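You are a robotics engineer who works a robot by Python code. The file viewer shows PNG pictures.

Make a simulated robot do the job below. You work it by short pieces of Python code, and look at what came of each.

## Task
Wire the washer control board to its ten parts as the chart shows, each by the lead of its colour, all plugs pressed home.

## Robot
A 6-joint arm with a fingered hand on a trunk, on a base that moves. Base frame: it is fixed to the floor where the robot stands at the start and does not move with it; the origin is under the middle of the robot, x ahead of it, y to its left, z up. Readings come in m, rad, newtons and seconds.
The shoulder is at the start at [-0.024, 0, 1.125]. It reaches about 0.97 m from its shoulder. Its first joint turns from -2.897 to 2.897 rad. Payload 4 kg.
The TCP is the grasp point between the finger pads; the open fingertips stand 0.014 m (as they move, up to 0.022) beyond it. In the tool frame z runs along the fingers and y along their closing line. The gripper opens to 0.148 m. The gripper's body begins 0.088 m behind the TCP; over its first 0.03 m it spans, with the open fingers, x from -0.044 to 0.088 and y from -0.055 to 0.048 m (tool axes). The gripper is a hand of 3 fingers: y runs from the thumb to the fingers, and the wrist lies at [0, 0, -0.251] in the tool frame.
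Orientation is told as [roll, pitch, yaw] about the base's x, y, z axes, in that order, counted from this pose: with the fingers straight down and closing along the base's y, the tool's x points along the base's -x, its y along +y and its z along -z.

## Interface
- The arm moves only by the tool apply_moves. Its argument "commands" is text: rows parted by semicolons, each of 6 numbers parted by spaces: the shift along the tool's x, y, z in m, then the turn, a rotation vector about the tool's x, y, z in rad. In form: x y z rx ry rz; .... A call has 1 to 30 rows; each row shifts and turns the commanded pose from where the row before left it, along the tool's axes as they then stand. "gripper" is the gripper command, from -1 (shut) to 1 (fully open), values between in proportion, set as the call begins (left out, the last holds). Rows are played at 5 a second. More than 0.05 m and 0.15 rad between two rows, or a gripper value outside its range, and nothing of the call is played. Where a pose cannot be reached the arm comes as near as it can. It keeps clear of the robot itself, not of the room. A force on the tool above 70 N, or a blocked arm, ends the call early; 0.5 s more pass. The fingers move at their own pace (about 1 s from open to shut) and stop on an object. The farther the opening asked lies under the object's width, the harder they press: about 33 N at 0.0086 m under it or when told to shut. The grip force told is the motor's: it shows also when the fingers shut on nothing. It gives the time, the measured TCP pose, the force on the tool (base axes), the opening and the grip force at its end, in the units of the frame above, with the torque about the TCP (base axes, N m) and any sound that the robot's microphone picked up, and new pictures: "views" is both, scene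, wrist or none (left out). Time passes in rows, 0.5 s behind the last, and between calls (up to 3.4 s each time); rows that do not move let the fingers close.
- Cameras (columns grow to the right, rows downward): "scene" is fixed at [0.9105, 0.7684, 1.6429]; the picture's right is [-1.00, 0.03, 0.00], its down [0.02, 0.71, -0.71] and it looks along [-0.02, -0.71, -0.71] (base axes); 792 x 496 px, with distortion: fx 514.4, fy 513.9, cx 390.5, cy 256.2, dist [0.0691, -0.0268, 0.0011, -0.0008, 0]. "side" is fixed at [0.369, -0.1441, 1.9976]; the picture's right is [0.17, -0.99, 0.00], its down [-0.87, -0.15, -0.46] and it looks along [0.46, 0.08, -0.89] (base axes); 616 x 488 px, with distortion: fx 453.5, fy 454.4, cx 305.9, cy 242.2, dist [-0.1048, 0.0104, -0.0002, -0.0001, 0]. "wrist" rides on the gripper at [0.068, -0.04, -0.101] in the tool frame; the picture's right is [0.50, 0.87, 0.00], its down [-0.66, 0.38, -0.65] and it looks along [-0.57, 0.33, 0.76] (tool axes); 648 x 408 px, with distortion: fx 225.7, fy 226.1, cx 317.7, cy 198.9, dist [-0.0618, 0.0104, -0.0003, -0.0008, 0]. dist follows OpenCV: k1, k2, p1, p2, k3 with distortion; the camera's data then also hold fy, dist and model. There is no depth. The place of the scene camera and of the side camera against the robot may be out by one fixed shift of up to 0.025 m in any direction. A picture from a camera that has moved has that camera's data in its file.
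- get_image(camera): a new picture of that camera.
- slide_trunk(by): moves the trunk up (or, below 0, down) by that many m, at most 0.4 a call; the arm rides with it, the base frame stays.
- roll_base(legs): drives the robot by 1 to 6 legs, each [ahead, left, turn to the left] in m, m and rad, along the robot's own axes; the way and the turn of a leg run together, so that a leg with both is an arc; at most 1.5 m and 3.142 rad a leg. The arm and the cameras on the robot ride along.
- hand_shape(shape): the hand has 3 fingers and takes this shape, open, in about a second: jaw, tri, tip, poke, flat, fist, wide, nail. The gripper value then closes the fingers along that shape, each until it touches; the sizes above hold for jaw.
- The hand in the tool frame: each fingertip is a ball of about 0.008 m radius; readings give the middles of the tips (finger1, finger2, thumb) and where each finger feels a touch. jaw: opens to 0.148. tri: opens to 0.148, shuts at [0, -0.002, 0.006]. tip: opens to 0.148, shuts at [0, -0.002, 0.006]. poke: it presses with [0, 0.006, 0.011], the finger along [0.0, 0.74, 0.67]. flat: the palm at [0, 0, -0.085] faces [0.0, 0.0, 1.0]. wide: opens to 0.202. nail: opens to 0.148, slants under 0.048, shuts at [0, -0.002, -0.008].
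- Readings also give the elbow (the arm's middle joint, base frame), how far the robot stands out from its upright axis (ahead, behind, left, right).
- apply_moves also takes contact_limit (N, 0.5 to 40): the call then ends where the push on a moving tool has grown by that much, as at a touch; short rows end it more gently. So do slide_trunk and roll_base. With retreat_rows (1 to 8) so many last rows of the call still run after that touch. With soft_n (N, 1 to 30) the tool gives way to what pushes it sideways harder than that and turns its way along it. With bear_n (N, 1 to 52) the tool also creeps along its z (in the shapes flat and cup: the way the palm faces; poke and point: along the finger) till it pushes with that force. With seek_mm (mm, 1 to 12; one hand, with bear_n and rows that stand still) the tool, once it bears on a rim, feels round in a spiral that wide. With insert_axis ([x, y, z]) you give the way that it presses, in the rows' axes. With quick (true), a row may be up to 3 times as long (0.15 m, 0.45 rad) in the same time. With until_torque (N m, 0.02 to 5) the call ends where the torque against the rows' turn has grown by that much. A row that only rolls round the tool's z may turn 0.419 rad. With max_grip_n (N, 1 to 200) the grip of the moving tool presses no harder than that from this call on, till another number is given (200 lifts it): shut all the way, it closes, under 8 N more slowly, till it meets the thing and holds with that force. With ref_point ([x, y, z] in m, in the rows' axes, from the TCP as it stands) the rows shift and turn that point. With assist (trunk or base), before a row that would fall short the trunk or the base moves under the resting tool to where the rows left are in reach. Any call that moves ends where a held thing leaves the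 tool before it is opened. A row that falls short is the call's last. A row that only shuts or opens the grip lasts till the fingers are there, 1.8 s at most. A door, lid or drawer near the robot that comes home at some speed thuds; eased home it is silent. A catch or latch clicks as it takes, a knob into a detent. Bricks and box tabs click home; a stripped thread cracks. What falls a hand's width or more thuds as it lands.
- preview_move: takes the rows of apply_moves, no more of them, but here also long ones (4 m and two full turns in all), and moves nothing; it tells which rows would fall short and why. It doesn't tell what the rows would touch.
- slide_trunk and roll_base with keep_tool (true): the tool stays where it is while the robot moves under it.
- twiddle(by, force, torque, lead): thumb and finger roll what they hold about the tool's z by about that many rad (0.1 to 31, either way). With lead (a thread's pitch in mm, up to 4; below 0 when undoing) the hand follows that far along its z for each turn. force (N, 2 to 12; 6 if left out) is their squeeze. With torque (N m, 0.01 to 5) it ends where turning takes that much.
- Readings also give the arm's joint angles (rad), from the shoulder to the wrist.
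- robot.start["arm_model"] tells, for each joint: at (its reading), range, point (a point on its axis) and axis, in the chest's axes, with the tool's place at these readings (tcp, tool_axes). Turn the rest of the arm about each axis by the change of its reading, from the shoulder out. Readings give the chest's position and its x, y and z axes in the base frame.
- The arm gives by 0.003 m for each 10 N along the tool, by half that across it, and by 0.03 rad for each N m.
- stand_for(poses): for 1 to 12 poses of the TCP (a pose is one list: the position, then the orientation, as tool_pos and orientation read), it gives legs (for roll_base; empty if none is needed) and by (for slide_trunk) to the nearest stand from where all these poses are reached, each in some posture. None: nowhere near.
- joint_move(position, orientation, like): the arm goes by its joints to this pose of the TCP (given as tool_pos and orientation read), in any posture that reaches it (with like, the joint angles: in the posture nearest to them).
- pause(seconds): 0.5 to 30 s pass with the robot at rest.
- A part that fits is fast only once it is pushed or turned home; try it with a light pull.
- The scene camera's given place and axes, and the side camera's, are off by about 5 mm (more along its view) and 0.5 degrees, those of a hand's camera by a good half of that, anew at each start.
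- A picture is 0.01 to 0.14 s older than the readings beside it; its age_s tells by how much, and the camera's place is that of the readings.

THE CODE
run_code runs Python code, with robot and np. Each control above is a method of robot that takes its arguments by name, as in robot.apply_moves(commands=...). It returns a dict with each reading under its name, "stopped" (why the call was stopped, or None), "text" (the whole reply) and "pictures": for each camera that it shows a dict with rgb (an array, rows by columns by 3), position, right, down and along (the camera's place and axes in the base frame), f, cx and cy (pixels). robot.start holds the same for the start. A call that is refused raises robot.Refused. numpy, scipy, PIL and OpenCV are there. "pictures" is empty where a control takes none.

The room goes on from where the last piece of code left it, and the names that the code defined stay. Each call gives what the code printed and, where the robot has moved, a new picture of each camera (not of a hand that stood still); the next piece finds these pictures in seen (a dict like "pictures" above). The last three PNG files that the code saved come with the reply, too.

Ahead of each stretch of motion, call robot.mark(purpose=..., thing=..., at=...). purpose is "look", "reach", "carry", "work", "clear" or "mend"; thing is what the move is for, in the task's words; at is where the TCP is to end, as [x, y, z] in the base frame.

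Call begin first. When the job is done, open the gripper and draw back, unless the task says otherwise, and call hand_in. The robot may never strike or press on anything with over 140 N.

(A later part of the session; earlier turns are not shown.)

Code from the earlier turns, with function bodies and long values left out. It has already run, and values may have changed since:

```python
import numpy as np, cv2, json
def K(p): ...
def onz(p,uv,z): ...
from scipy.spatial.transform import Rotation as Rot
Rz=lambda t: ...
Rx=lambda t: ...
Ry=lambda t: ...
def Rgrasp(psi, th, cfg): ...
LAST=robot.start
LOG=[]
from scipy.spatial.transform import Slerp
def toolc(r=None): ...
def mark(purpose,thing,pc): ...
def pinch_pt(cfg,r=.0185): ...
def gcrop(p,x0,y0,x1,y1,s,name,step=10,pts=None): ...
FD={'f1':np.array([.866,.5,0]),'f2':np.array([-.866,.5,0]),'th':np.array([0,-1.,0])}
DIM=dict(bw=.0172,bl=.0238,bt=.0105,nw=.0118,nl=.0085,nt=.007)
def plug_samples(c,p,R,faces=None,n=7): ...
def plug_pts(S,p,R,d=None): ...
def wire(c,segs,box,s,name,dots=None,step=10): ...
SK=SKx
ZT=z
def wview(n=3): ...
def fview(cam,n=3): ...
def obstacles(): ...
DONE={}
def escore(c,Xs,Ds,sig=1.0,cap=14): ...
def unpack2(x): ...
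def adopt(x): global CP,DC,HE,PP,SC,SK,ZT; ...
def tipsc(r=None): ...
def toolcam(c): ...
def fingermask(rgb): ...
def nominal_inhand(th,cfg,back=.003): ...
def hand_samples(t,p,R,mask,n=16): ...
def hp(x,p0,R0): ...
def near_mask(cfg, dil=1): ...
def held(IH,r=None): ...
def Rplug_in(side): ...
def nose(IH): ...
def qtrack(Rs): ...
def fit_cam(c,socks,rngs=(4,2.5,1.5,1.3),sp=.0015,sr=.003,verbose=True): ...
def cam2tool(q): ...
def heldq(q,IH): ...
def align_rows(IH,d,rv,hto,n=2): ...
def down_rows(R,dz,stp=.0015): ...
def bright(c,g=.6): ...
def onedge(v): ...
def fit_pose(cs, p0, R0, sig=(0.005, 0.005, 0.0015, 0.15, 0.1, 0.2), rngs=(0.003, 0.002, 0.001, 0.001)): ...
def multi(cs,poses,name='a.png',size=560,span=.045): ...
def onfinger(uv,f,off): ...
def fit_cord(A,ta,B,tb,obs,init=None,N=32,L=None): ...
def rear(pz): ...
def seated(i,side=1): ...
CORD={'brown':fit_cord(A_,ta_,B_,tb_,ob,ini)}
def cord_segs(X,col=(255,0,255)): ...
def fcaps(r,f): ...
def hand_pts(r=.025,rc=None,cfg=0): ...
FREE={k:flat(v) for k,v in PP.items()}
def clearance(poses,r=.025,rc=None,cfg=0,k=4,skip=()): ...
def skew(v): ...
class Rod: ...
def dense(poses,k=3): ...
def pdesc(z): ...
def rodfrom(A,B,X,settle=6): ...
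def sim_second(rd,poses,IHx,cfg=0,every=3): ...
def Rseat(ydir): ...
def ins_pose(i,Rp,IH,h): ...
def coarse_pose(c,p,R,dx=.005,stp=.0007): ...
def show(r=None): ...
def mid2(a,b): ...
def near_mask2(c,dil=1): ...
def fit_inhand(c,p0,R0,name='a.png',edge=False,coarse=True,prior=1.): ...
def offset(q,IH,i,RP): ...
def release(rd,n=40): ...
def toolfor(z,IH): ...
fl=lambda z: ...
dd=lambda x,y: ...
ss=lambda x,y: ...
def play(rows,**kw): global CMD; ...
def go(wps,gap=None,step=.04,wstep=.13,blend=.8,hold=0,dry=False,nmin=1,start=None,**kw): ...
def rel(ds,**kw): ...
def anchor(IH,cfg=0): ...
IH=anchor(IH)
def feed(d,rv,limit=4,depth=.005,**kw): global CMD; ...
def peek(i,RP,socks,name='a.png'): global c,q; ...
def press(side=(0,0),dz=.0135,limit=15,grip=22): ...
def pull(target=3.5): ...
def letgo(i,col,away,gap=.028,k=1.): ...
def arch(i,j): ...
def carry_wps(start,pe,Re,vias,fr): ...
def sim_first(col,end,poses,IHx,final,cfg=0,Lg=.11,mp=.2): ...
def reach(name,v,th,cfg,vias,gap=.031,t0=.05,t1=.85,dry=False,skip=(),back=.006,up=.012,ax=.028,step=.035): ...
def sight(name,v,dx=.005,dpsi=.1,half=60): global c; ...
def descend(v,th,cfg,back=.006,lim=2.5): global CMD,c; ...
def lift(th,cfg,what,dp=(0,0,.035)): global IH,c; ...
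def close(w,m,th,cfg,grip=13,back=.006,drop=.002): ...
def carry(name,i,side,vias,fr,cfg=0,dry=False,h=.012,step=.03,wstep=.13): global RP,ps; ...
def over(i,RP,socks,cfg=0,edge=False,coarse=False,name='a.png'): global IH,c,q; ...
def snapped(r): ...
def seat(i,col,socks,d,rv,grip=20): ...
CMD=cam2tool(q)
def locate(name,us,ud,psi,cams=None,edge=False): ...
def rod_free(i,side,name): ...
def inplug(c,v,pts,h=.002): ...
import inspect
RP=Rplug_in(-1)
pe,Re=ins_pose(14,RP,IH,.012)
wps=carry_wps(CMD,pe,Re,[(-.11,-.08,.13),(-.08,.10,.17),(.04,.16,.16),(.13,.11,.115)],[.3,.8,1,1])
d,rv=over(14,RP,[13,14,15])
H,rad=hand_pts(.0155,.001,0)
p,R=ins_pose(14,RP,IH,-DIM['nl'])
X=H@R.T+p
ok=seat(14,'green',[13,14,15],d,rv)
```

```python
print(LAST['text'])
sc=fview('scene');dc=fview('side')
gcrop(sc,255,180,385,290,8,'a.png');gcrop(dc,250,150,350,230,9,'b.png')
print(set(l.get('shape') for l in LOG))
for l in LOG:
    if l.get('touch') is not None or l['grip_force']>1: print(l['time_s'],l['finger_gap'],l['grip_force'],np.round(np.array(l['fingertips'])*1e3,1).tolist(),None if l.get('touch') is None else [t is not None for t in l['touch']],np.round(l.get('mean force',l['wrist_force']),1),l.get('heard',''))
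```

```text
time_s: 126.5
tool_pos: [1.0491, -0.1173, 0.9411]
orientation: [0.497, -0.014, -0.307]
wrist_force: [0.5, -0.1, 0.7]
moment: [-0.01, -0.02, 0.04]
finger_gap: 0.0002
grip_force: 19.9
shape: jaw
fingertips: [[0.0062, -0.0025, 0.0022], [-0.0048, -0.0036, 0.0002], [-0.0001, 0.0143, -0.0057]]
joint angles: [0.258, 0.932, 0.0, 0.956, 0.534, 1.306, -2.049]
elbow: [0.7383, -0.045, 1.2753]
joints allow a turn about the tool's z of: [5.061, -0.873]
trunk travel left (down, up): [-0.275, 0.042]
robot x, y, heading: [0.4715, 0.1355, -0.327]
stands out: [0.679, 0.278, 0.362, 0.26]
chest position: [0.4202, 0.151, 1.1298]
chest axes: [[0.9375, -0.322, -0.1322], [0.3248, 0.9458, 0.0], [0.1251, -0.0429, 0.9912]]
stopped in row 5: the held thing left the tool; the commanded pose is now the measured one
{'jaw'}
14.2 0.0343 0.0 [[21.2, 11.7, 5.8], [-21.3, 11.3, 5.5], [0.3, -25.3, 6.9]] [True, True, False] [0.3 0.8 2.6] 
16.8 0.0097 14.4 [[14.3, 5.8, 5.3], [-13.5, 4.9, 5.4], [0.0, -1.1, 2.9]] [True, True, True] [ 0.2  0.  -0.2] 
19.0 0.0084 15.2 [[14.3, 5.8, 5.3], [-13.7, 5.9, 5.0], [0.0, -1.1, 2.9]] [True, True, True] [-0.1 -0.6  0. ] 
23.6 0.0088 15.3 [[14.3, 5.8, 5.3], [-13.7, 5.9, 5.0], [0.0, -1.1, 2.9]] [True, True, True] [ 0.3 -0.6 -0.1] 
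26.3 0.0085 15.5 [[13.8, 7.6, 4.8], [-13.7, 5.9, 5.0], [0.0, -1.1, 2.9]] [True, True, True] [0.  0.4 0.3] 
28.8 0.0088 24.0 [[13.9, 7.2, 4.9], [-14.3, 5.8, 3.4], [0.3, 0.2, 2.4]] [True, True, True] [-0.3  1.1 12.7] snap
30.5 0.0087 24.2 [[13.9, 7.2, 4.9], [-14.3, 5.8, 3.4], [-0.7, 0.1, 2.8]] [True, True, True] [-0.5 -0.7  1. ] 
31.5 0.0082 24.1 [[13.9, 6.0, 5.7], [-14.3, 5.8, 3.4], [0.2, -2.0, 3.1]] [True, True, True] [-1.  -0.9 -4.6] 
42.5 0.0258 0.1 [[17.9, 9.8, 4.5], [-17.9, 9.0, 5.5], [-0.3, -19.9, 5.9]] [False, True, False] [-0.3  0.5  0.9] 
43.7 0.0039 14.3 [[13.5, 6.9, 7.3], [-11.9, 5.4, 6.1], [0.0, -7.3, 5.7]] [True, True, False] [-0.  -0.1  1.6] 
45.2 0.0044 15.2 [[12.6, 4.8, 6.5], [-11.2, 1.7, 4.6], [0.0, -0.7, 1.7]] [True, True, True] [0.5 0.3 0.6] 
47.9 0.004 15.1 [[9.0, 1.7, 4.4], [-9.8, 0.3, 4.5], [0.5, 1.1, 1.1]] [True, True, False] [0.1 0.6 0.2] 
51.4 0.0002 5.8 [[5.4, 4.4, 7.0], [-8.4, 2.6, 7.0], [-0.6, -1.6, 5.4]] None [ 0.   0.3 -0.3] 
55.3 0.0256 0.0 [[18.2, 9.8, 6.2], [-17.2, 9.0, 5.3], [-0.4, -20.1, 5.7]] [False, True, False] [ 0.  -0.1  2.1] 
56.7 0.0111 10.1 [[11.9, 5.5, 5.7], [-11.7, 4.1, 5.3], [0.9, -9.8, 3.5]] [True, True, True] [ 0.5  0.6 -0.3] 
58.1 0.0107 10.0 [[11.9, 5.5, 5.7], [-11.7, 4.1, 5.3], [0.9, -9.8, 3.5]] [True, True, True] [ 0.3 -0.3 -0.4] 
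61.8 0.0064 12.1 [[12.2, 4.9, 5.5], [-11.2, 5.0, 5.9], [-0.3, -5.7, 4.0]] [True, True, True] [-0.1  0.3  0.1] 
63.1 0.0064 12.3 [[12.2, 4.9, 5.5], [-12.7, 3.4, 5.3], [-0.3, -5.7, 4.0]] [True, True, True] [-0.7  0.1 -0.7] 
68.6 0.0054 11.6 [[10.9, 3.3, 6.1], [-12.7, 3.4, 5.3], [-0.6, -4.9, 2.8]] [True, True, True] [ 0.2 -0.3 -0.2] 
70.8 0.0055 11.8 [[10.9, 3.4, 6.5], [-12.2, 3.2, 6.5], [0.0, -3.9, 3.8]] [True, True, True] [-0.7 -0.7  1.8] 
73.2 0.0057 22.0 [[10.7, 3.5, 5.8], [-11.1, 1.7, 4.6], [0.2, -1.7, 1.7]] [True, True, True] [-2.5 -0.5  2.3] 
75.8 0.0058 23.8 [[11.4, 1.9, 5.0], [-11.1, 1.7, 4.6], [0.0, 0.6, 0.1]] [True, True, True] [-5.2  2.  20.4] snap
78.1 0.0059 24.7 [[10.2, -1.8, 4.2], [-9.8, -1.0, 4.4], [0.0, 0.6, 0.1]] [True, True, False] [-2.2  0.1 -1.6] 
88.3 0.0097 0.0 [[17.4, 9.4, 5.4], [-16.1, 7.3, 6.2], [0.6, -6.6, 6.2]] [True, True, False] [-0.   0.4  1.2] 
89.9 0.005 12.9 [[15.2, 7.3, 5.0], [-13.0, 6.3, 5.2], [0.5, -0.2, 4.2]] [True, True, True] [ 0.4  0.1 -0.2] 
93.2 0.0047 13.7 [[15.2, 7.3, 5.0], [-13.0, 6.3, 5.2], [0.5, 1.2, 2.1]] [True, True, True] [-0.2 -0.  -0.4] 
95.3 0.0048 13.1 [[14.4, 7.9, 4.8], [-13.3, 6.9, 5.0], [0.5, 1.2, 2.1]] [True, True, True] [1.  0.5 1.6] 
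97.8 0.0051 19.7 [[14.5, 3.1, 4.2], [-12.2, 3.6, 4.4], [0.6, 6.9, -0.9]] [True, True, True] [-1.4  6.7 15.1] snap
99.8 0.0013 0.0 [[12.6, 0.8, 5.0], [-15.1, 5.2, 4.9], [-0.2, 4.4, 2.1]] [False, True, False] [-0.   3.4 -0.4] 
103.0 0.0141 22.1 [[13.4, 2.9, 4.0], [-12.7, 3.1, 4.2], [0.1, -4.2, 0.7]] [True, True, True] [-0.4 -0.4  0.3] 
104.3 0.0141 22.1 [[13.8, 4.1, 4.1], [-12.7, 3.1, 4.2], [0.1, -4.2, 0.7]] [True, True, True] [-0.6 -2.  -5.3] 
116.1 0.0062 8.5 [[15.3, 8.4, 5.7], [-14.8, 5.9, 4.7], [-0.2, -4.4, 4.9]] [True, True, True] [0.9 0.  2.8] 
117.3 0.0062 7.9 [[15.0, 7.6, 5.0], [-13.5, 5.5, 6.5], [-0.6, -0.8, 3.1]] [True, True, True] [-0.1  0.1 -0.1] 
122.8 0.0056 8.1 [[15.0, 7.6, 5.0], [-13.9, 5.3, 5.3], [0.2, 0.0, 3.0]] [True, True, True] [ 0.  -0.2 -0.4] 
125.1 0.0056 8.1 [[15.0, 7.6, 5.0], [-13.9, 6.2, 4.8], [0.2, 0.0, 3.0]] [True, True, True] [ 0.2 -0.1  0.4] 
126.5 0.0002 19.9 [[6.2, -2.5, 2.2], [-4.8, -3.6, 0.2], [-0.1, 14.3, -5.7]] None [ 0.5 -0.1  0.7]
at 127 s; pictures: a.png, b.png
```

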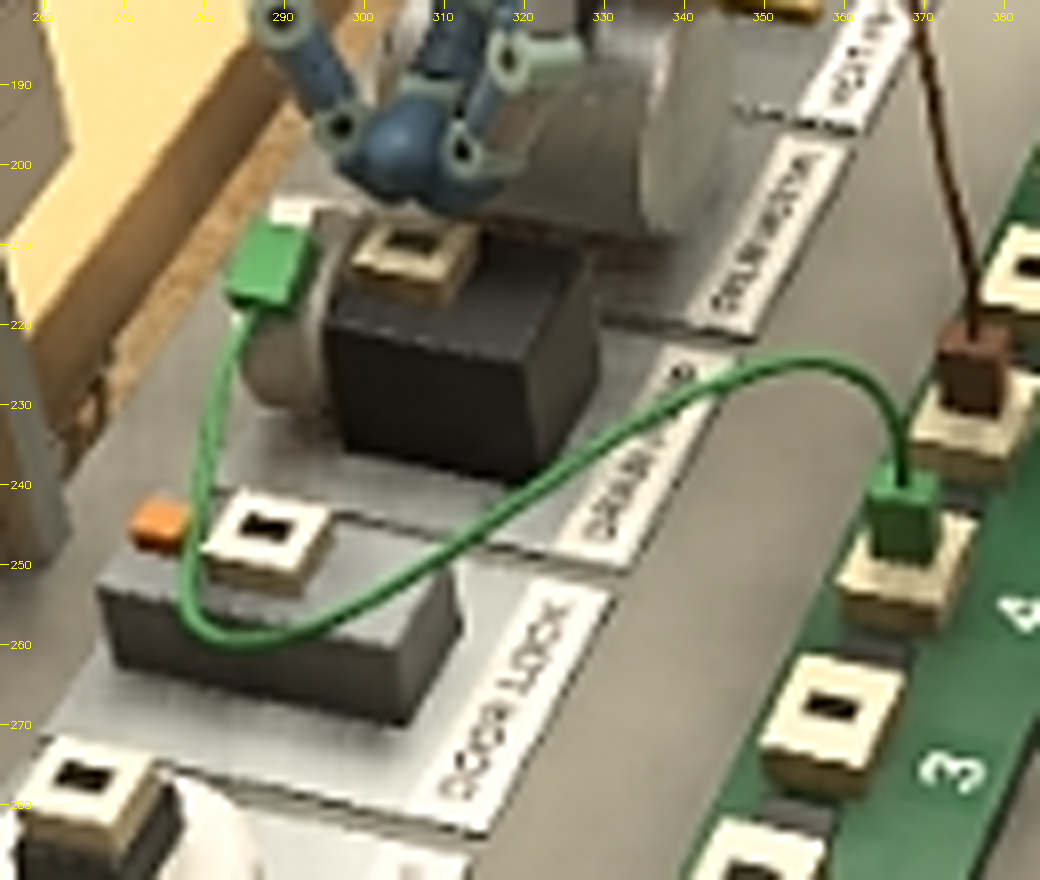

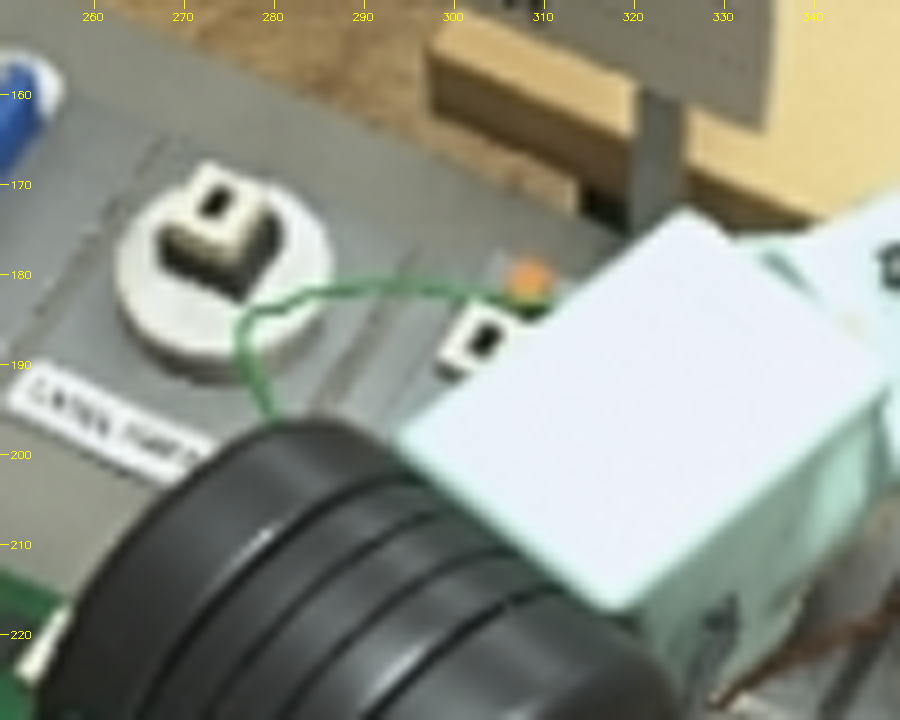

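```python
for l in LOG:
    if l.get('touch') is not None:
        tp=np.array(l['fingertips'])*1e3;tc=[None if t is None else np.round(np.array(t)*1e3,1).tolist() for t in l['touch']];p,R=toolc(l)
        hh=((tp*1e-3)@R.T+p)[:,2]-ZT
        s=''
        if all(t is not None for t in tc):
            T_=np.array(tc);n=T_[2]-tp[2];n[0]=0;n/=np.linalg.norm(n);s='thumb n %.0f deg; depth %.1f'%(np.degrees(np.arctan2(n[1],n[2])),(T_[:2].mean(0)-T_[2])@n)
        print(l['time_s'],l['grip_force'],'tilt %.0f'%np.degrees(np.arccos(-R[2,2])),'h',np.round(hh*1e3,1),tc,s)
for r_ in(.03,.023,.017,.008,0): print(r_,[(np.round(A*1e3,1).tolist(),np.round(B*1e3,1).tolist(),rad) for A,B,rad in fcaps(r_,'th')])
```

```text
14.2 0.0 tilt 55 h [ 8.6  9.2 38.3] [[23.6, 18.6, 11.0], [-23.5, 18.7, 11.2], None] 
16.8 14.4 tilt 55 h [13.5 14.2 20.6] [[9.3, 6.4, 4.9], [-9.1, 5.2, 5.3], [0.2, 2.1, 4.8]] thumb n 59 deg; depth 3.3
19.0 15.2 tilt 55 h [64.5 64.7 71.6] [[9.2, 5.6, 4.6], [-8.7, 5.8, 4.9], [0.4, 3.6, 5.8]] thumb n 58 deg; depth 1.2
23.6 15.3 tilt 33 h [56.7 56.5 54.7] [[9.0, 6.0, 5.7], [-9.3, 6.3, 4.9], [-0.2, 2.8, 6.5]] thumb n 47 deg; depth 1.6
26.3 15.5 tilt 31 h [50.8 48.8 47.5] [[8.2, 7.2, 4.9], [-9.3, 6.1, 5.2], [0.0, 3.0, 6.2]] thumb n 51 deg; depth 2.1
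28.8 24.0 tilt 31 h [41.5 41.1 39.6] [[8.7, 6.2, 5.1], [-9.2, 6.6, 5.3], [-0.3, 3.2, 4.7]] thumb n 53 deg; depth 2.8
30.5 24.2 tilt 31 h [43.3 42.9 41. ] [[9.6, 5.5, 5.5], [-9.0, 6.1, 4.6], [-0.5, 3.6, 5.3]] thumb n 54 deg; depth 1.6
31.5 24.1 tilt 31 h [42.6 43.5 40.3] [[8.8, 5.0, 3.9], [-8.9, 5.9, 4.5], [0.2, 2.6, 6.1]] thumb n 57 deg; depth 1.3
42.5 0.1 tilt 45 h [18.2 18.1 38.3] [None, [-32.0, 23.8, -3.2], None] 
43.7 14.3 tilt 45 h [15.  16.9 26.2] [[7.5, 7.1, 6.9], [-5.8, 4.8, 6.1], None] 
45.2 15.2 tilt 45 h [56.1 59.6 63.3] [[7.6, 3.7, 5.4], [-6.7, 2.6, 5.0], [-1.2, 1.8, 5.6]] thumb n 33 deg; depth 0.4
47.9 15.1 tilt 11 h [157.6 157.1 160.7] [[4.6, 3.0, 9.0], [-6.7, 1.2, 10.6], None] 
55.3 0.0 tilt 27 h [11.5 12.8 25.7] [None, [-26.9, 21.6, -1.2], None] 
56.7 10.1 tilt 28 h [13.2 14.3 22.3] [[6.0, 5.1, 6.1], [-7.4, 5.2, 6.3], [-0.4, -5.0, 7.2]] thumb n 52 deg; depth 7.4
58.1 10.0 tilt 27 h [12.  13.1 21.1] [[6.0, 5.0, 6.0], [-6.9, 4.6, 6.2], [-0.1, -5.0, 7.3]] thumb n 52 deg; depth 6.9
61.8 12.1 tilt 52 h [15.5 15.2 24.8] [[5.9, 4.7, 6.3], [-6.2, 5.4, 5.6], [-0.1, -3.9, 8.4]] thumb n 22 deg; depth 1.1
63.1 12.3 tilt 52 h [51.9 53.2 61.2] [[6.2, 5.6, 6.2], [-7.1, 5.0, 6.1], [0.0, -2.1, 7.5]] thumb n 46 deg; depth 4.4
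68.6 11.6 tilt 34 h [79.8 80.9 78.2] [[4.9, 4.4, 6.1], [-7.7, 4.0, 5.2], [-0.7, 0.8, 5.1]] thumb n 68 deg; depth 3.4
70.8 11.8 tilt 33 h [66.6 66.2 64.8] [[6.1, 3.4, 6.2], [-7.0, 3.4, 6.3], [0.6, 1.1, 5.3]] thumb n 73 deg; depth 2.5
73.2 22.0 tilt 33 h [64.1 63.8 64.6] [[5.7, 3.7, 5.0], [-6.5, 1.2, 4.5], [0.5, 2.4, 3.7]] thumb n 64 deg; depth 0.5
75.8 23.8 tilt 33 h [56.4 56.4 59.7] [[9.0, 0.8, 8.7], [-9.4, 0.8, 8.9], [-1.4, 2.9, 5.0]] thumb n 25 deg; depth 2.5
78.1 24.7 tilt 33 h [57.4 57.4 62. ] [[5.3, 0.4, 8.9], [-5.8, 1.1, 8.7], None] 
88.3 0.0 tilt 52 h [ 9.2 10.2 21.2] [[35.3, 28.9, -20.1], [-8.2, 7.7, 6.6], None] 
89.9 12.9 tilt 52 h [45.8 46.5 52.2] [[9.5, 7.3, 4.9], [-7.8, 6.2, 5.1], [-0.3, 4.5, 6.4]] thumb n 65 deg; depth 1.4
93.2 13.7 tilt 28 h [65.8 64.  65. ] [[10.6, 7.3, 4.8], [-7.5, 6.4, 4.4], [-0.8, 6.1, 5.6]] thumb n 54 deg; depth 0.0
95.3 13.1 tilt 31 h [50.3 48.9 48.9] [[9.9, 7.6, 5.4], [-8.1, 6.9, 5.4], [-0.9, 6.2, 6.3]] thumb n 50 deg; depth 0.2
97.8 19.7 tilt 31 h [37.1 36.5 43.1] [[10.3, 6.2, 11.8], [-10.3, 2.9, 12.5], [-1.0, 9.3, 3.6]] thumb n 28 deg; depth 5.3
99.8 0.0 tilt 31 h [39.8 41.5 43.9] [None, [-8.3, 5.4, 6.2], None] 
103.0 22.1 tilt 31 h [43.3 42.6 42.2] [[10.6, 2.4, 3.9], [-8.3, 2.1, 5.8], [0.2, 1.2, 3.1]] thumb n 66 deg; depth 1.7
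104.3 22.1 tilt 31 h [44.2 43.  42.6] [[8.7, 3.6, 4.5], [-7.8, 3.2, 5.0], [0.4, 0.5, 2.6]] thumb n 68 deg; depth 3.5
116.1 8.5 tilt 52 h [10.3 12.9 20.9] [[9.3, 7.8, 5.9], [-8.8, 6.3, 5.1], [0.1, 0.9, 8.9]] thumb n 53 deg; depth 2.9
117.3 7.9 tilt 52 h [46.3 47.  54.1] [[9.8, 5.9, 5.0], [-8.4, 6.1, 4.8], [-0.5, 3.7, 8.1]] thumb n 42 deg; depth -0.8
122.8 8.1 tilt 33 h [100.3  99.7  98.3] [[8.6, 6.0, 5.2], [-8.6, 5.9, 5.4], [0.3, 5.2, 6.3]] thumb n 58 deg; depth 0.1
125.1 8.1 tilt 28 h [86.5 86.4 84.8] [[9.3, 5.8, 4.6], [-8.7, 5.7, 5.0], [1.0, 4.8, 5.2]] thumb n 65 deg; depth 0.7
0.03 [([0.0, -32.2, 6.0], [0.0, -41.7, -11.3], 0.0083), ([0.0, -41.7, -11.3], [0.0, -54.2, -42.0], 0.009), ([0.0, -54.2, -42.0], [0.0, -41.0, -90.0], 0.0105)]
0.023 [([0.0, -25.2, 6.0], [0.0, -36.3, -10.7], 0.0083), ([0.0, -36.3, -10.7], [0.0, -51.9, -41.2], 0.009), ([0.0, -51.9, -41.2], [0.0, -41.0, -90.0], 0.0105)]
0.017 [([0.0, -19.2, 6.0], [0.0, -31.3, -9.7], 0.0083), ([0.0, -31.3, -9.7], [0.0, -48.8, -40.2], 0.009), ([0.0, -48.8, -40.2], [0.0, -41.0, -90.0], 0.0105)]
0.008 [([0.0, -10.2, 6.0], [0.0, -23.7, -10.2], 0.0083), ([0.0, -23.7, -10.2], [0.0, -44.1, -39.0], 0.009), ([0.0, -44.1, -39.0], [0.0, -41.0, -90.0], 0.0105)]
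0 [([0.0, -2.2, 6.0], [0.0, -17.0, -11.0], 0.0083), ([0.0, -17.0, -11.0], [0.0, -40.0, -38.0], 0.009), ([0.0, -40.0, -38.0], [0.0, -41.0, -90.0], 0.0105)]
at 127 s; pictures: none, as the robot has not moved
```

```python
for z in (.045,.05,.055,.06,.065):
    print(z,[np.round(onz(sc,u,ZT+z)[:2],4).tolist() for u in [(287.5,207),(294,208),(289.5,214.5),(283,213.5)]])
print('box',[np.round(onz(sc,u,ZT+.046)[:2],4).tolist() for u in [(295,219.5),(321,224),(328,211)]],[np.round(onz(sc,u,ZT+.002)[:2],4).tolist() for u in [(298,235.5),(322,240),(330,227)]])
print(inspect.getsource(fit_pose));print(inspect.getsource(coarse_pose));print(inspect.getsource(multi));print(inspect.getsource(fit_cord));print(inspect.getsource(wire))
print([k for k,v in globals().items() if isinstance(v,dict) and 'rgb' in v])
```

```text
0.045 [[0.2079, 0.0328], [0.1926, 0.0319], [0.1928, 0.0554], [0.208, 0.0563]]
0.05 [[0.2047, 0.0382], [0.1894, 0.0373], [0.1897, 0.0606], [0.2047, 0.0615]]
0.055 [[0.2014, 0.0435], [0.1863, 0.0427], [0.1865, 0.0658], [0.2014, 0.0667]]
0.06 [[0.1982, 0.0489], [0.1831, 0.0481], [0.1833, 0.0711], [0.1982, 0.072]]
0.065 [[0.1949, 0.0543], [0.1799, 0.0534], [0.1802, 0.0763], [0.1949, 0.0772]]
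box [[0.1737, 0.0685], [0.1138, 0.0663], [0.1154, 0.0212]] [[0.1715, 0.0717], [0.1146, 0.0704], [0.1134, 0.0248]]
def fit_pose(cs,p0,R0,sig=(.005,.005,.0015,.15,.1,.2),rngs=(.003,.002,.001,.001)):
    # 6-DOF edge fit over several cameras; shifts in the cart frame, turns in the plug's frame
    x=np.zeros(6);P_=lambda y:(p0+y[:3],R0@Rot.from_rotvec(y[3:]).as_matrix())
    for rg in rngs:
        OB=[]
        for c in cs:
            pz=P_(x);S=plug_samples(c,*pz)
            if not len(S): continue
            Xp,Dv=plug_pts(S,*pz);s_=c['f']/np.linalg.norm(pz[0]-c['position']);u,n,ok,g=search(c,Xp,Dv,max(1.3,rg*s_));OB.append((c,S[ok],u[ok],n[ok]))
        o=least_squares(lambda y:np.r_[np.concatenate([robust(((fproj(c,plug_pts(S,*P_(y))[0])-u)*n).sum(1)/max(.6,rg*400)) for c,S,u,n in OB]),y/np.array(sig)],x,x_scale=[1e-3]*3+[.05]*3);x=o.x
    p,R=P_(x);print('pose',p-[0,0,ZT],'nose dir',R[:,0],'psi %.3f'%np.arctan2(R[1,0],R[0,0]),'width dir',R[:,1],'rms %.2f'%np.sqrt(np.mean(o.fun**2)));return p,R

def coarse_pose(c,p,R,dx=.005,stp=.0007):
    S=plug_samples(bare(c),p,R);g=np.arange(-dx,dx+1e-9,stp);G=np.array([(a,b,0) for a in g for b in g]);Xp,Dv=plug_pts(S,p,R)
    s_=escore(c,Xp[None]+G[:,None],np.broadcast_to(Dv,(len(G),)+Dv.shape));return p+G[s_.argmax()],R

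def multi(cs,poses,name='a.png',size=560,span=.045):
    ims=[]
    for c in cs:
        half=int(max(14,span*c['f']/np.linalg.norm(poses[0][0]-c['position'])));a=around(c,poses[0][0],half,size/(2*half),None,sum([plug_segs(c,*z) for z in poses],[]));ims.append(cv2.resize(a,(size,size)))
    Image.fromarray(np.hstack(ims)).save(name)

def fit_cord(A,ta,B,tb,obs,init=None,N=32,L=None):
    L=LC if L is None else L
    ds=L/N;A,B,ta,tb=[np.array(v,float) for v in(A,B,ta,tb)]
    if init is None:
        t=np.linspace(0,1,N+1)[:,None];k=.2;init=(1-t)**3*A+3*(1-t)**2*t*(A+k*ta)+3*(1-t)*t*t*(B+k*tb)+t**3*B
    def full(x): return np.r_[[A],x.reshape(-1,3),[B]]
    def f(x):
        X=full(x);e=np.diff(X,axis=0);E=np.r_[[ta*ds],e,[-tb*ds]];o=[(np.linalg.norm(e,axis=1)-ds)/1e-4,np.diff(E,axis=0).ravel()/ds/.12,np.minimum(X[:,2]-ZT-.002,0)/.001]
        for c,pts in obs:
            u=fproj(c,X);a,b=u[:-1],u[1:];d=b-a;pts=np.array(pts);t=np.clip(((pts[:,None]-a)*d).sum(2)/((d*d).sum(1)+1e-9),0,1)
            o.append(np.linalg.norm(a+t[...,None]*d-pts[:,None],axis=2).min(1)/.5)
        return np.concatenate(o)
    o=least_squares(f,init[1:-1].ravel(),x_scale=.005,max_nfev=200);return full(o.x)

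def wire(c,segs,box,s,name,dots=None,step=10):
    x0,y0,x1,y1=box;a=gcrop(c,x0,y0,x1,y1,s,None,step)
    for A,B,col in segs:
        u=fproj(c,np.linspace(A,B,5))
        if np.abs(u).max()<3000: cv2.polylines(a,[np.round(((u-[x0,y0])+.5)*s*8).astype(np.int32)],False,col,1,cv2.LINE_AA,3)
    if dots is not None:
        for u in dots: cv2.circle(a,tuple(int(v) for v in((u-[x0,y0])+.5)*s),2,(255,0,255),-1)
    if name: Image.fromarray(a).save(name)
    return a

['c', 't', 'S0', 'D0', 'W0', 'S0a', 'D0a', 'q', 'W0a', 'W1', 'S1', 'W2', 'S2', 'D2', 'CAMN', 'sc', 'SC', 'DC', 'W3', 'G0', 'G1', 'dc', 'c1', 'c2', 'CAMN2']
at 127 s; pictures: none, as the robot has not moved
```

```python
z0=(np.array([.194,.054,ZT+.049]),Rz(-np.pi/2))
zg=fit_pose([sc],*z0,sig=(.003,.003,.002,.15,.15,.15),rngs=(.002,.0015,.001));multi([sc],[zg],size=700,span=.06)
def Rvert(camaz,tilt=0.,taz=0.):
    # upright hand with the camera at azimuth camaz; the wrist leans by tilt toward azimuth taz
    R0=np.array([[-1.,0,0],[0,1,0],[0,0,-1]]);R=Rz(camaz+np.radians(150))@R0
    return Rot.from_rotvec(tilt*np.array([-np.sin(taz),np.cos(taz),0])).as_matrix()@R
FREE['greenR']=zg
for tilt in (0,6,9,12):
    R=Rvert(np.pi,np.radians(tilt),np.radians(-120));p=zg[0]+[-.002,0,.001]-R@[0,0,.006]
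    print(tilt,clearance([(p,R)],r=.027,k=6),np.round(((np.array([FD[f]*.027+[0,0,.006] for f in('f1','f2','th')])@R.T+p)-zg[0])*1e3,1).tolist())
```

```text
pose [0.1938 0.0557 0.0487] nose dir [ 0.0967 -0.96    0.2626] psi -1.470 width dir [ 0.9952  0.0887 -0.0421] rms 0.62
0 [((-15.0, 0, 47), 'chart'), ((-8.3, 0, 24), 'part14'), ((3.8, 0, 24), 'sock14'), ((5.0, 0, 24), 'greenR'), ((17.7, 0, 31), 'part15'), ((23.3, 0, 36), 'postR')] [[-15.5, 23.4, 1.0], [25.0, 0.0, 1.0], [-15.5, -23.4, 1.0]]
6 [((-8.3, 0, 24), 'part14'), ((3.8, 0, 24), 'sock14'), ((5.6, 0, 24), 'greenR'), ((7.1, 0, 36), 'chart'), ((10.9, 0, 32), 'part15'), ((32.3, 0, 32), 'sock15')] [[-15.5, 23.3, 2.4], [25.0, -0.1, 2.4], [-15.4, -23.3, -1.8]]
9 [((-8.3, 0, 24), 'part14'), ((3.9, 0, 24), 'sock14'), ((6.1, 0, 24), 'greenR'), ((7.7, 0, 32), 'part15'), ((12.3, 0, 36), 'chart'), ((30.5, 0, 32), 'sock15')] [[-15.6, 23.2, 3.1], [24.9, -0.1, 3.1], [-15.3, -23.1, -3.2]]
12 [((-8.3, 0, 24), 'part14'), ((4.1, 0, 24), 'sock14'), ((4.7, 0, 32), 'part15'), ((6.2, 0, 24), 'greenR'), ((17.9, 0, 36), 'chart'), ((28.8, 0, 32), 'sock15')] [[-15.6, 23.1, 3.8], [24.9, -0.3, 3.8], [-15.2, -22.9, -4.6]]
at 127 s; pictures: a.png
```

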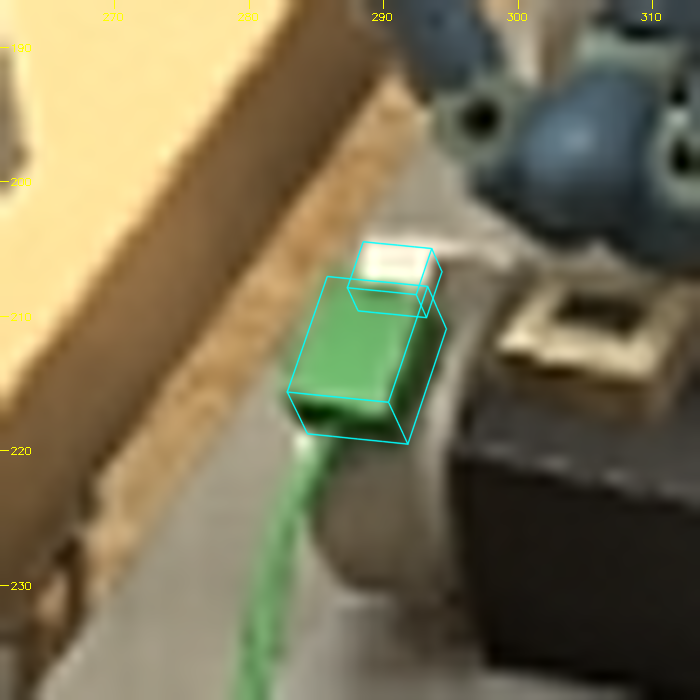

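```python
Rn=Rvert(np.pi,np.radians(7),np.radians(-120));pn=zg[0]+[-.002,0,.001]-Rn@[0,0,.006];hov=pn+[-.002,-.002,.03]
sl=Slerp([0,1],Rot.from_matrix([CMD[1],Rn]))
wps=[(CMD[0]+[.004,.008,.012],sl(.3).as_matrix()),(hov+[-.018,-.003,.018],sl(.8).as_matrix()),(hov,Rn)]
ps=go(wps,dry=True,step=.015,wstep=.12)
for p in ps: print(clearance([p],r=.027,k=4,skip=('part14',)))
```

```text
8 rows margin 0.72 reach 0.680 jump 0.14
[((-3.8, 0, 29), 'part15'), ((-0.4, 0, 32), 'sock15'), ((1.9, 0, 42), 'cord brown'), ((13.7, 0, 24), 'sock14')]
[((-4.4, 0, 42), 'cord brown'), ((5.4, 0, 29), 'part15'), ((6.1, 0, 32), 'sock15'), ((13.3, 0, 24), 'sock14')]
[((4.1, 0, 42), 'cord brown'), ((13.1, 0, 28), 'part15'), ((14.5, 0, 32), 'sock15'), ((15.3, 0, 24), 'sock14')]
[((17.5, 0, 42), 'cord brown'), ((18.3, 0, 24), 'sock14'), ((18.7, 0, 28), 'part15'), ((22.4, 0, 32), 'sock15')]
[((21.1, 0, 24), 'sock14'), ((24.2, 0, 28), 'part15'), ((30.3, 0, 32), 'sock15'), ((31.9, 0, 16), 'chart')]
[((19.1, 0, 24), 'sock14'), ((25.9, 0, 28), 'part15'), ((29.7, 0, 36), 'chart'), ((30.2, 0, 12), 'greenR')]
[((12.3, 0, 24), 'sock14'), ((17.7, 0, 36), 'chart'), ((22.1, 0, 24), 'greenR'), ((24.1, 0, 28), 'part15')]
[((9.8, 0, 24), 'sock14'), ((11.5, 0, 36), 'chart'), ((16.5, 0, 24), 'greenR'), ((23.6, 0, 28), 'part15')]
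at 127 s; pictures: none, as the robot has not moved
```

```python
wps=[(CMD[0]+[.004,.012,.010],sl(.3).as_matrix()),(hov+[-.018,-.001,.016],sl(.8).as_matrix()),(hov,Rn)]
mark('mend','green plug that slipped out',hov);r=go(wps,gap=.022,step=.015,wstep=.12,hold=2)
c=wview();sc=fview('scene');dc=fview('side')
q=fit_cam(c,[13,14,15]);multi([q,sc],[zg],size=600,span=.06)
```

```text
10 rows margin 0.73 reach 0.680 jump 0.14
t 128.8 tcp [0.1878 0.0537 0.9472] F [-0.1  0.3  0.4] gap 0.0221 grip 0.0 |  | 
    tips [[0.016, 0.0098, 0.0056], [-0.0175, 0.0089, 0.0058], [-0.0002, -0.0196, 0.0061]] touch [[0.0176, 0.0044, 0.0151], None, None]
    off command mm [-1.6  0.7  1.8]
cam fit mm [-0.2507 -0.1344 -0.4855] rot [-0.0014 -0.0036 -0.0017] n 136 rms 0.97
at 129 s; pictures: scene, wrist, side, a.png
```

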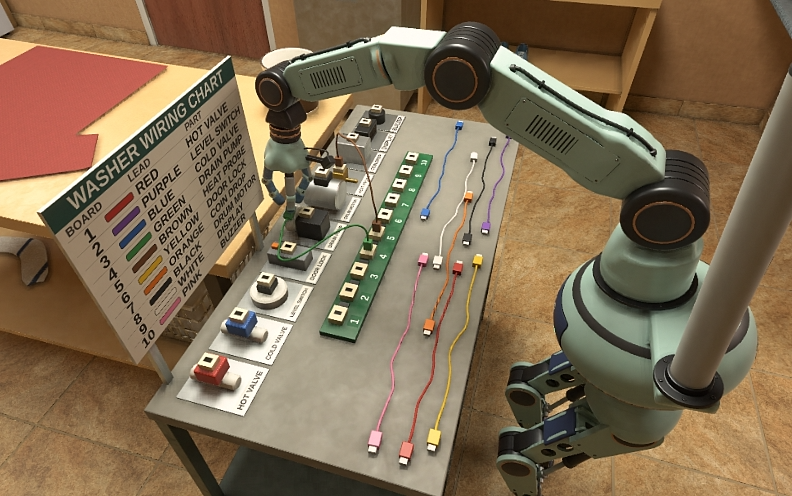

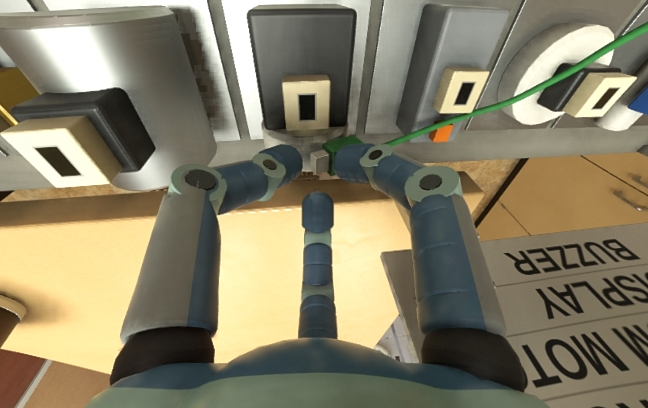

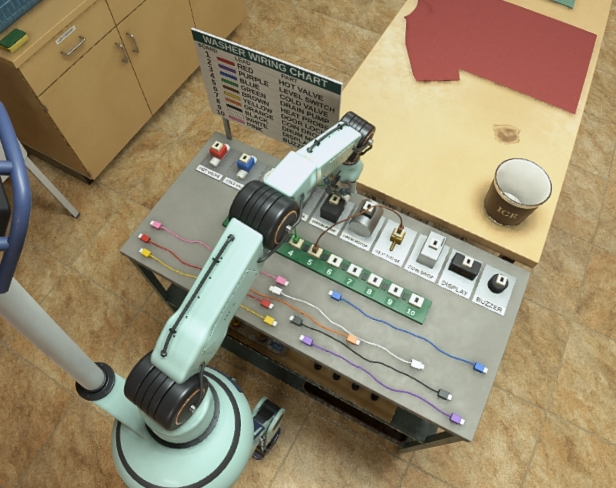

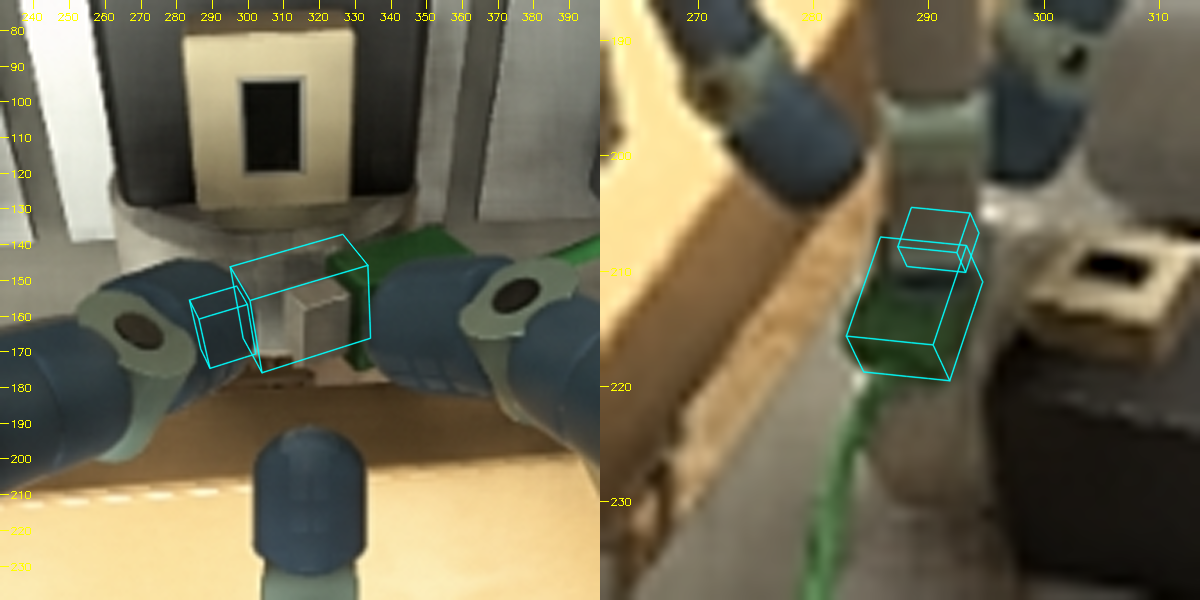

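```python
q2=dict(q);q2['rgb']=bright(q,.6);gcrop(q2,290,110,420,200,8,'b.png');gcrop(dc,255,150,385,250,8,'c.png')
best=(-1,)
for t in np.arange(.010,.034,.001):
    d_=(sc['position']-zg[0]);d_/=np.linalg.norm(d_)
    for pit in(-.2,-.1,0,.1,.2):
        z=(zg[0]+d_*t,zg[1]@Ry(pit));Xp,Dv=plug_pts(plug_samples(q,*z),*z);G=np.array([(a,0,0) for a in np.arange(-.004,.0041,.001)])
        s_=escore(q,Xp[None]+G[:,None],np.broadcast_to(Dv,(len(G),)+Dv.shape),sig=.7,cap=30)
        if s_.max()>best[0]: best=(s_.max(),z[0]+G[s_.argmax()],z[1],t,pit)
print(best)
zg2=fit_pose([q,sc],best[1],best[2],sig=(.003,.003,.003,.15,.15,.15),rngs=(.002,.0015,.001));multi([q2,sc,dc],[zg2],size=500,span=.04)
print(tipsc())
```

```text
(np.float64(9.82615290023435), array([0.1846, 0.071 , 0.923 ]), array([[ 0.0967,  0.9952,  0.0171],
       [-0.96  ,  0.0887,  0.2654],
       [ 0.2626, -0.0421,  0.964 ]]), np.float64(0.02299999999999999), 0)
pose [0.1846 0.0703 0.0613] nose dir [ 0.0973 -0.9285  0.3584] psi -1.466 width dir [ 0.9953  0.0899 -0.0372] rms 0.77
[[0.1791 0.0707 0.9429]
 [0.2077 0.0533 0.9425]
 [0.1787 0.0374 0.9388]]
at 129 s; pictures: b.png, c.png, a.png
```

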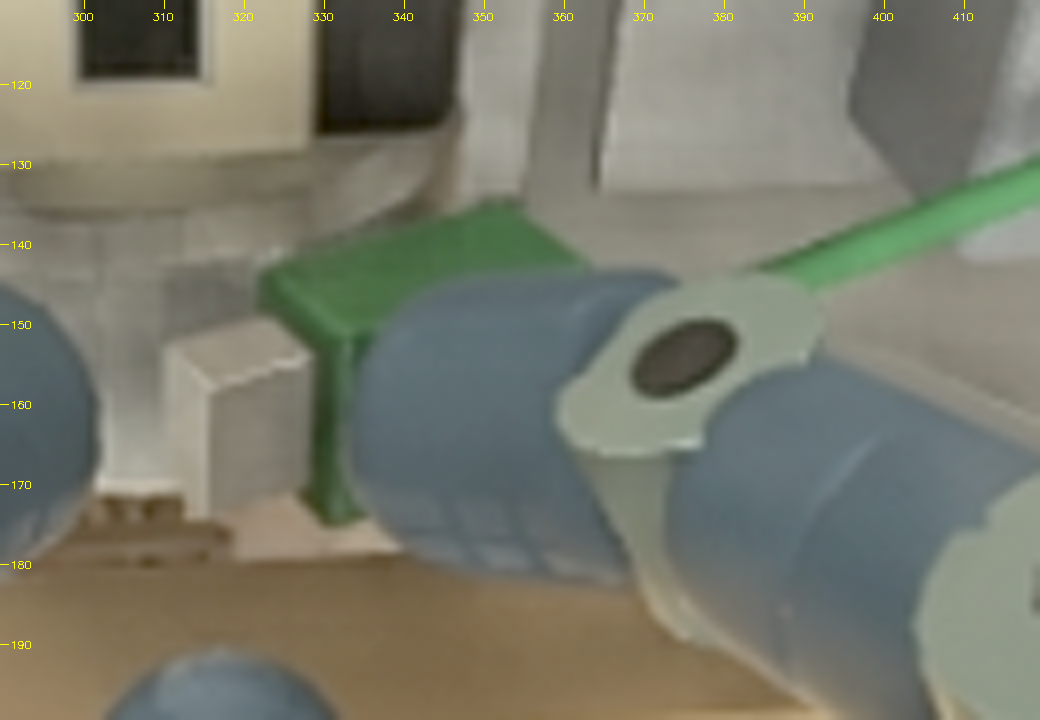

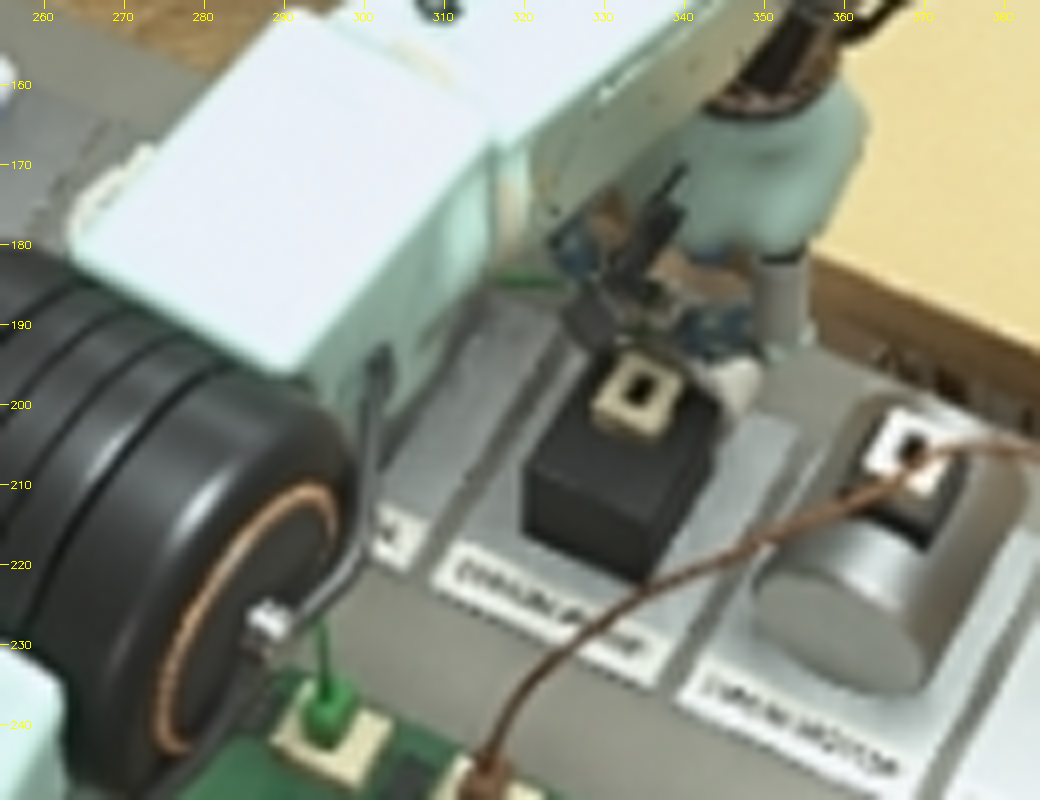

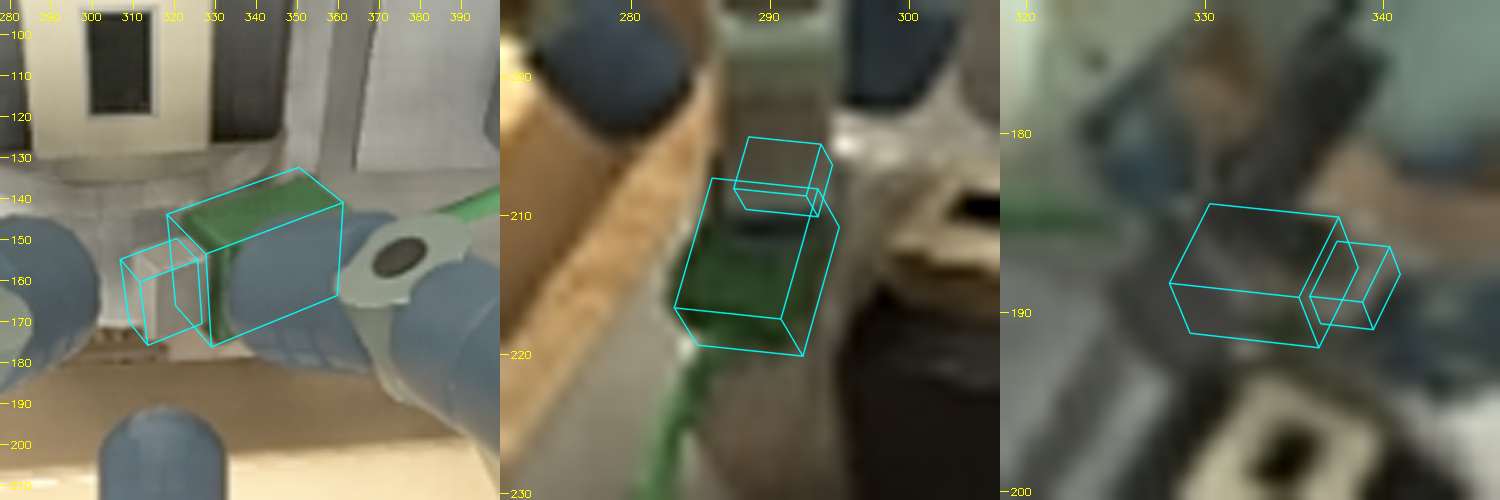

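```python
zg=(zg2[0]+[-.0005,.0025,.002],zg2[1]);FREE['greenR']=zg
us=[(284,221),(281.5,231),(279.5,243),(278.3,254),(281,258.5),(288,259),(300,254.5),(315,245),(330,235),(345,226.5),(356,224.7),(363,228),(366.7,235)]
uw=[(390,145),(420,131),(470,116),(520,97),(570,72),(620,43),(645,28)]
ud=[(322,185),(300,181.5),(290,181.5),(280,183.5),(276.5,188),(279,195),(295.5,232)]
A,ta=rear(seated(3));B,tb=rear(zg)
ini=np.array([A,A+[.005,.01,.05],A+[.06,.07,.07],A+[.12,.12,.03],A+[.165,.08,.005],B]);s_=np.r_[0,np.cumsum(np.linalg.norm(np.diff(ini,axis=0),axis=1))]
ini=np.array([np.interp(np.linspace(0,s_[-1],33),s_,ini[:,k]) for k in range(3)]).T
Xg=fit_cord(A,ta,B,tb,[(sc,us),(q,uw),(dc,ud)],init=ini);print(np.round(Xg[::2]-[0,0,ZT],3).tolist());CORD['green']=Xg
def obstacles():
    O={'table':([0,0,ZT-.05],[.25,.53,.05]),'board':([-.012,0,ZT+.006],[.035,.31,.006]),'chart':([.23,.30,1.125],[.006,.21,.15]),'postR':([.236,.13,.93],[.008,.008,.08]),'postL':([.236,.472,.93],[.008,.008,.08])}
    hs=[(.04,.018),(.04,.018),(.031,.031),(.042,.018),(.045,.022),(.04,.03),(.016,.015),(.037,.02),(.02,.035),(.023,.023)]
    for i in range(20):
        O['sock%d'%i]=(SK[i]-[0,0,.008],[.014,.017 if i<10 else .0125,.008])
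        if i>=10: h=(SK[i,2]-(.022 if i in(12,15) else .009)-ZT)/2;O['part%d'%i]=([SK[i,0],SK[i,1],ZT+h],[*hs[i-10],h])
        if i in DONE: O['plug%d'%i]=(SK[i]+[0,0,.012],[.009,.006,.012])
    return O
def airgrasp(z,th,yaw,roll,back=.007,zz=-.003,r=.0185):
    R=Rz(yaw)@z[1]@Rx(roll)@Rgrasp(0,th,0);return z[0]+z[1]@[-back,0,zz]-R@pinch_pt(0,r),R
for th in(25,35):
  for yaw in(8,14):
    for roll in(-10,0,10):
        p,R=airgrasp(zg,np.radians(th),np.radians(yaw),np.radians(roll));print(th,yaw,roll,np.round(-R[:,2],2),clearance([(p,R)],r=.024,k=4,skip=('greenR',)))
```

```text
[[0.0, 0.09, 0.048], [0.002, 0.092, 0.072], [0.009, 0.099, 0.093], [0.02, 0.114, 0.108], [0.033, 0.134, 0.115], [0.046, 0.154, 0.114], [0.06, 0.172, 0.11], [0.075, 0.189, 0.102], [0.092, 0.201, 0.091], [0.112, 0.206, 0.078], [0.131, 0.203, 0.064], [0.15, 0.192, 0.054], [0.164, 0.174, 0.048], [0.173, 0.152, 0.045], [0.179, 0.129, 0.047], [0.184, 0.107, 0.054], [0.183, 0.084, 0.059]]
25 8 -10 [0.02 0.74 0.68] [((-27.7, 0, 47), 'chart'), ((-7.3, 0, 40), 'postR'), ((-0.3, 0, 0), 'part14'), ((6.2, 0, 0), 'sock14')]
25 8 0 [-0.14  0.71  0.69] [((-3.9, 0, 0), 'part14'), ((-0.5, 0, 20), 'postR'), ((3.3, 0, 40), 'chart'), ((4.8, 0, 0), 'sock14')]
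25 8 10 [-0.29  0.67  0.69] [((-6.0, 0, 0), 'part14'), ((3.5, 0, 0), 'sock14'), ((6.6, 0, 20), 'postR'), ((10.6, 0, 12), 'cord green')]
25 14 -10 [-0.06  0.73  0.68] [((-8.6, 0, 47), 'chart'), ((-1.6, 0, 0), 'part14'), ((-0.4, 0, 20), 'postR'), ((3.8, 0, 0), 'sock14')]
25 14 0 [-0.21  0.69  0.69] [((-5.5, 0, 0), 'part14'), ((2.4, 0, 0), 'sock14'), ((5.5, 0, 20), 'postR'), ((10.2, 0, 12), 'cord green')]
25 14 10 [-0.36  0.63  0.69] [((-8.2, 0, 0), 'part14'), ((1.3, 0, 0), 'sock14'), ((9.5, 0, 12), 'cord green'), ((12.6, 0, 20), 'postR')]
35 8 -10 [-0.03  0.84  0.54] [((-16.2, 0, 47), 'chart'), ((-4.2, 0, 20), 'postR'), ((-1.0, 0, 0), 'part14'), ((5.7, 0, 0), 'sock14')]
35 8 0 [-0.17  0.81  0.56] [((-4.6, 0, 0), 'part14'), ((0.5, 0, 20), 'postR'), ((4.3, 0, 0), 'sock14'), ((7.3, 0, 40), 'chart')]
35 8 10 [-0.31  0.78  0.55] [((-6.4, 0, 0), 'part14'), ((3.1, 0, 0), 'sock14'), ((6.4, 0, 20), 'postR'), ((10.9, 0, 12), 'cord green')]
35 14 -10 [-0.12  0.83  0.54] [((-2.2, 0, 0), 'part14'), ((-1.6, 0, 40), 'chart'), ((1.9, 0, 20), 'postR'), ((3.3, 0, 0), 'sock14')]
35 14 0 [-0.25  0.79  0.56] [((-6.1, 0, 0), 'part14'), ((1.9, 0, 0), 'sock14'), ((6.8, 0, 20), 'postR'), ((10.4, 0, 13), 'cord green')]
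35 14 10 [-0.39  0.74  0.55] [((-8.3, 0, 0), 'part14'), ((0.8, 0, 0), 'sock14'), ((9.6, 0, 13), 'cord green'), ((12.8, 0, 20), 'postR')]
at 129 s; pictures: none, as the robot has not moved
```

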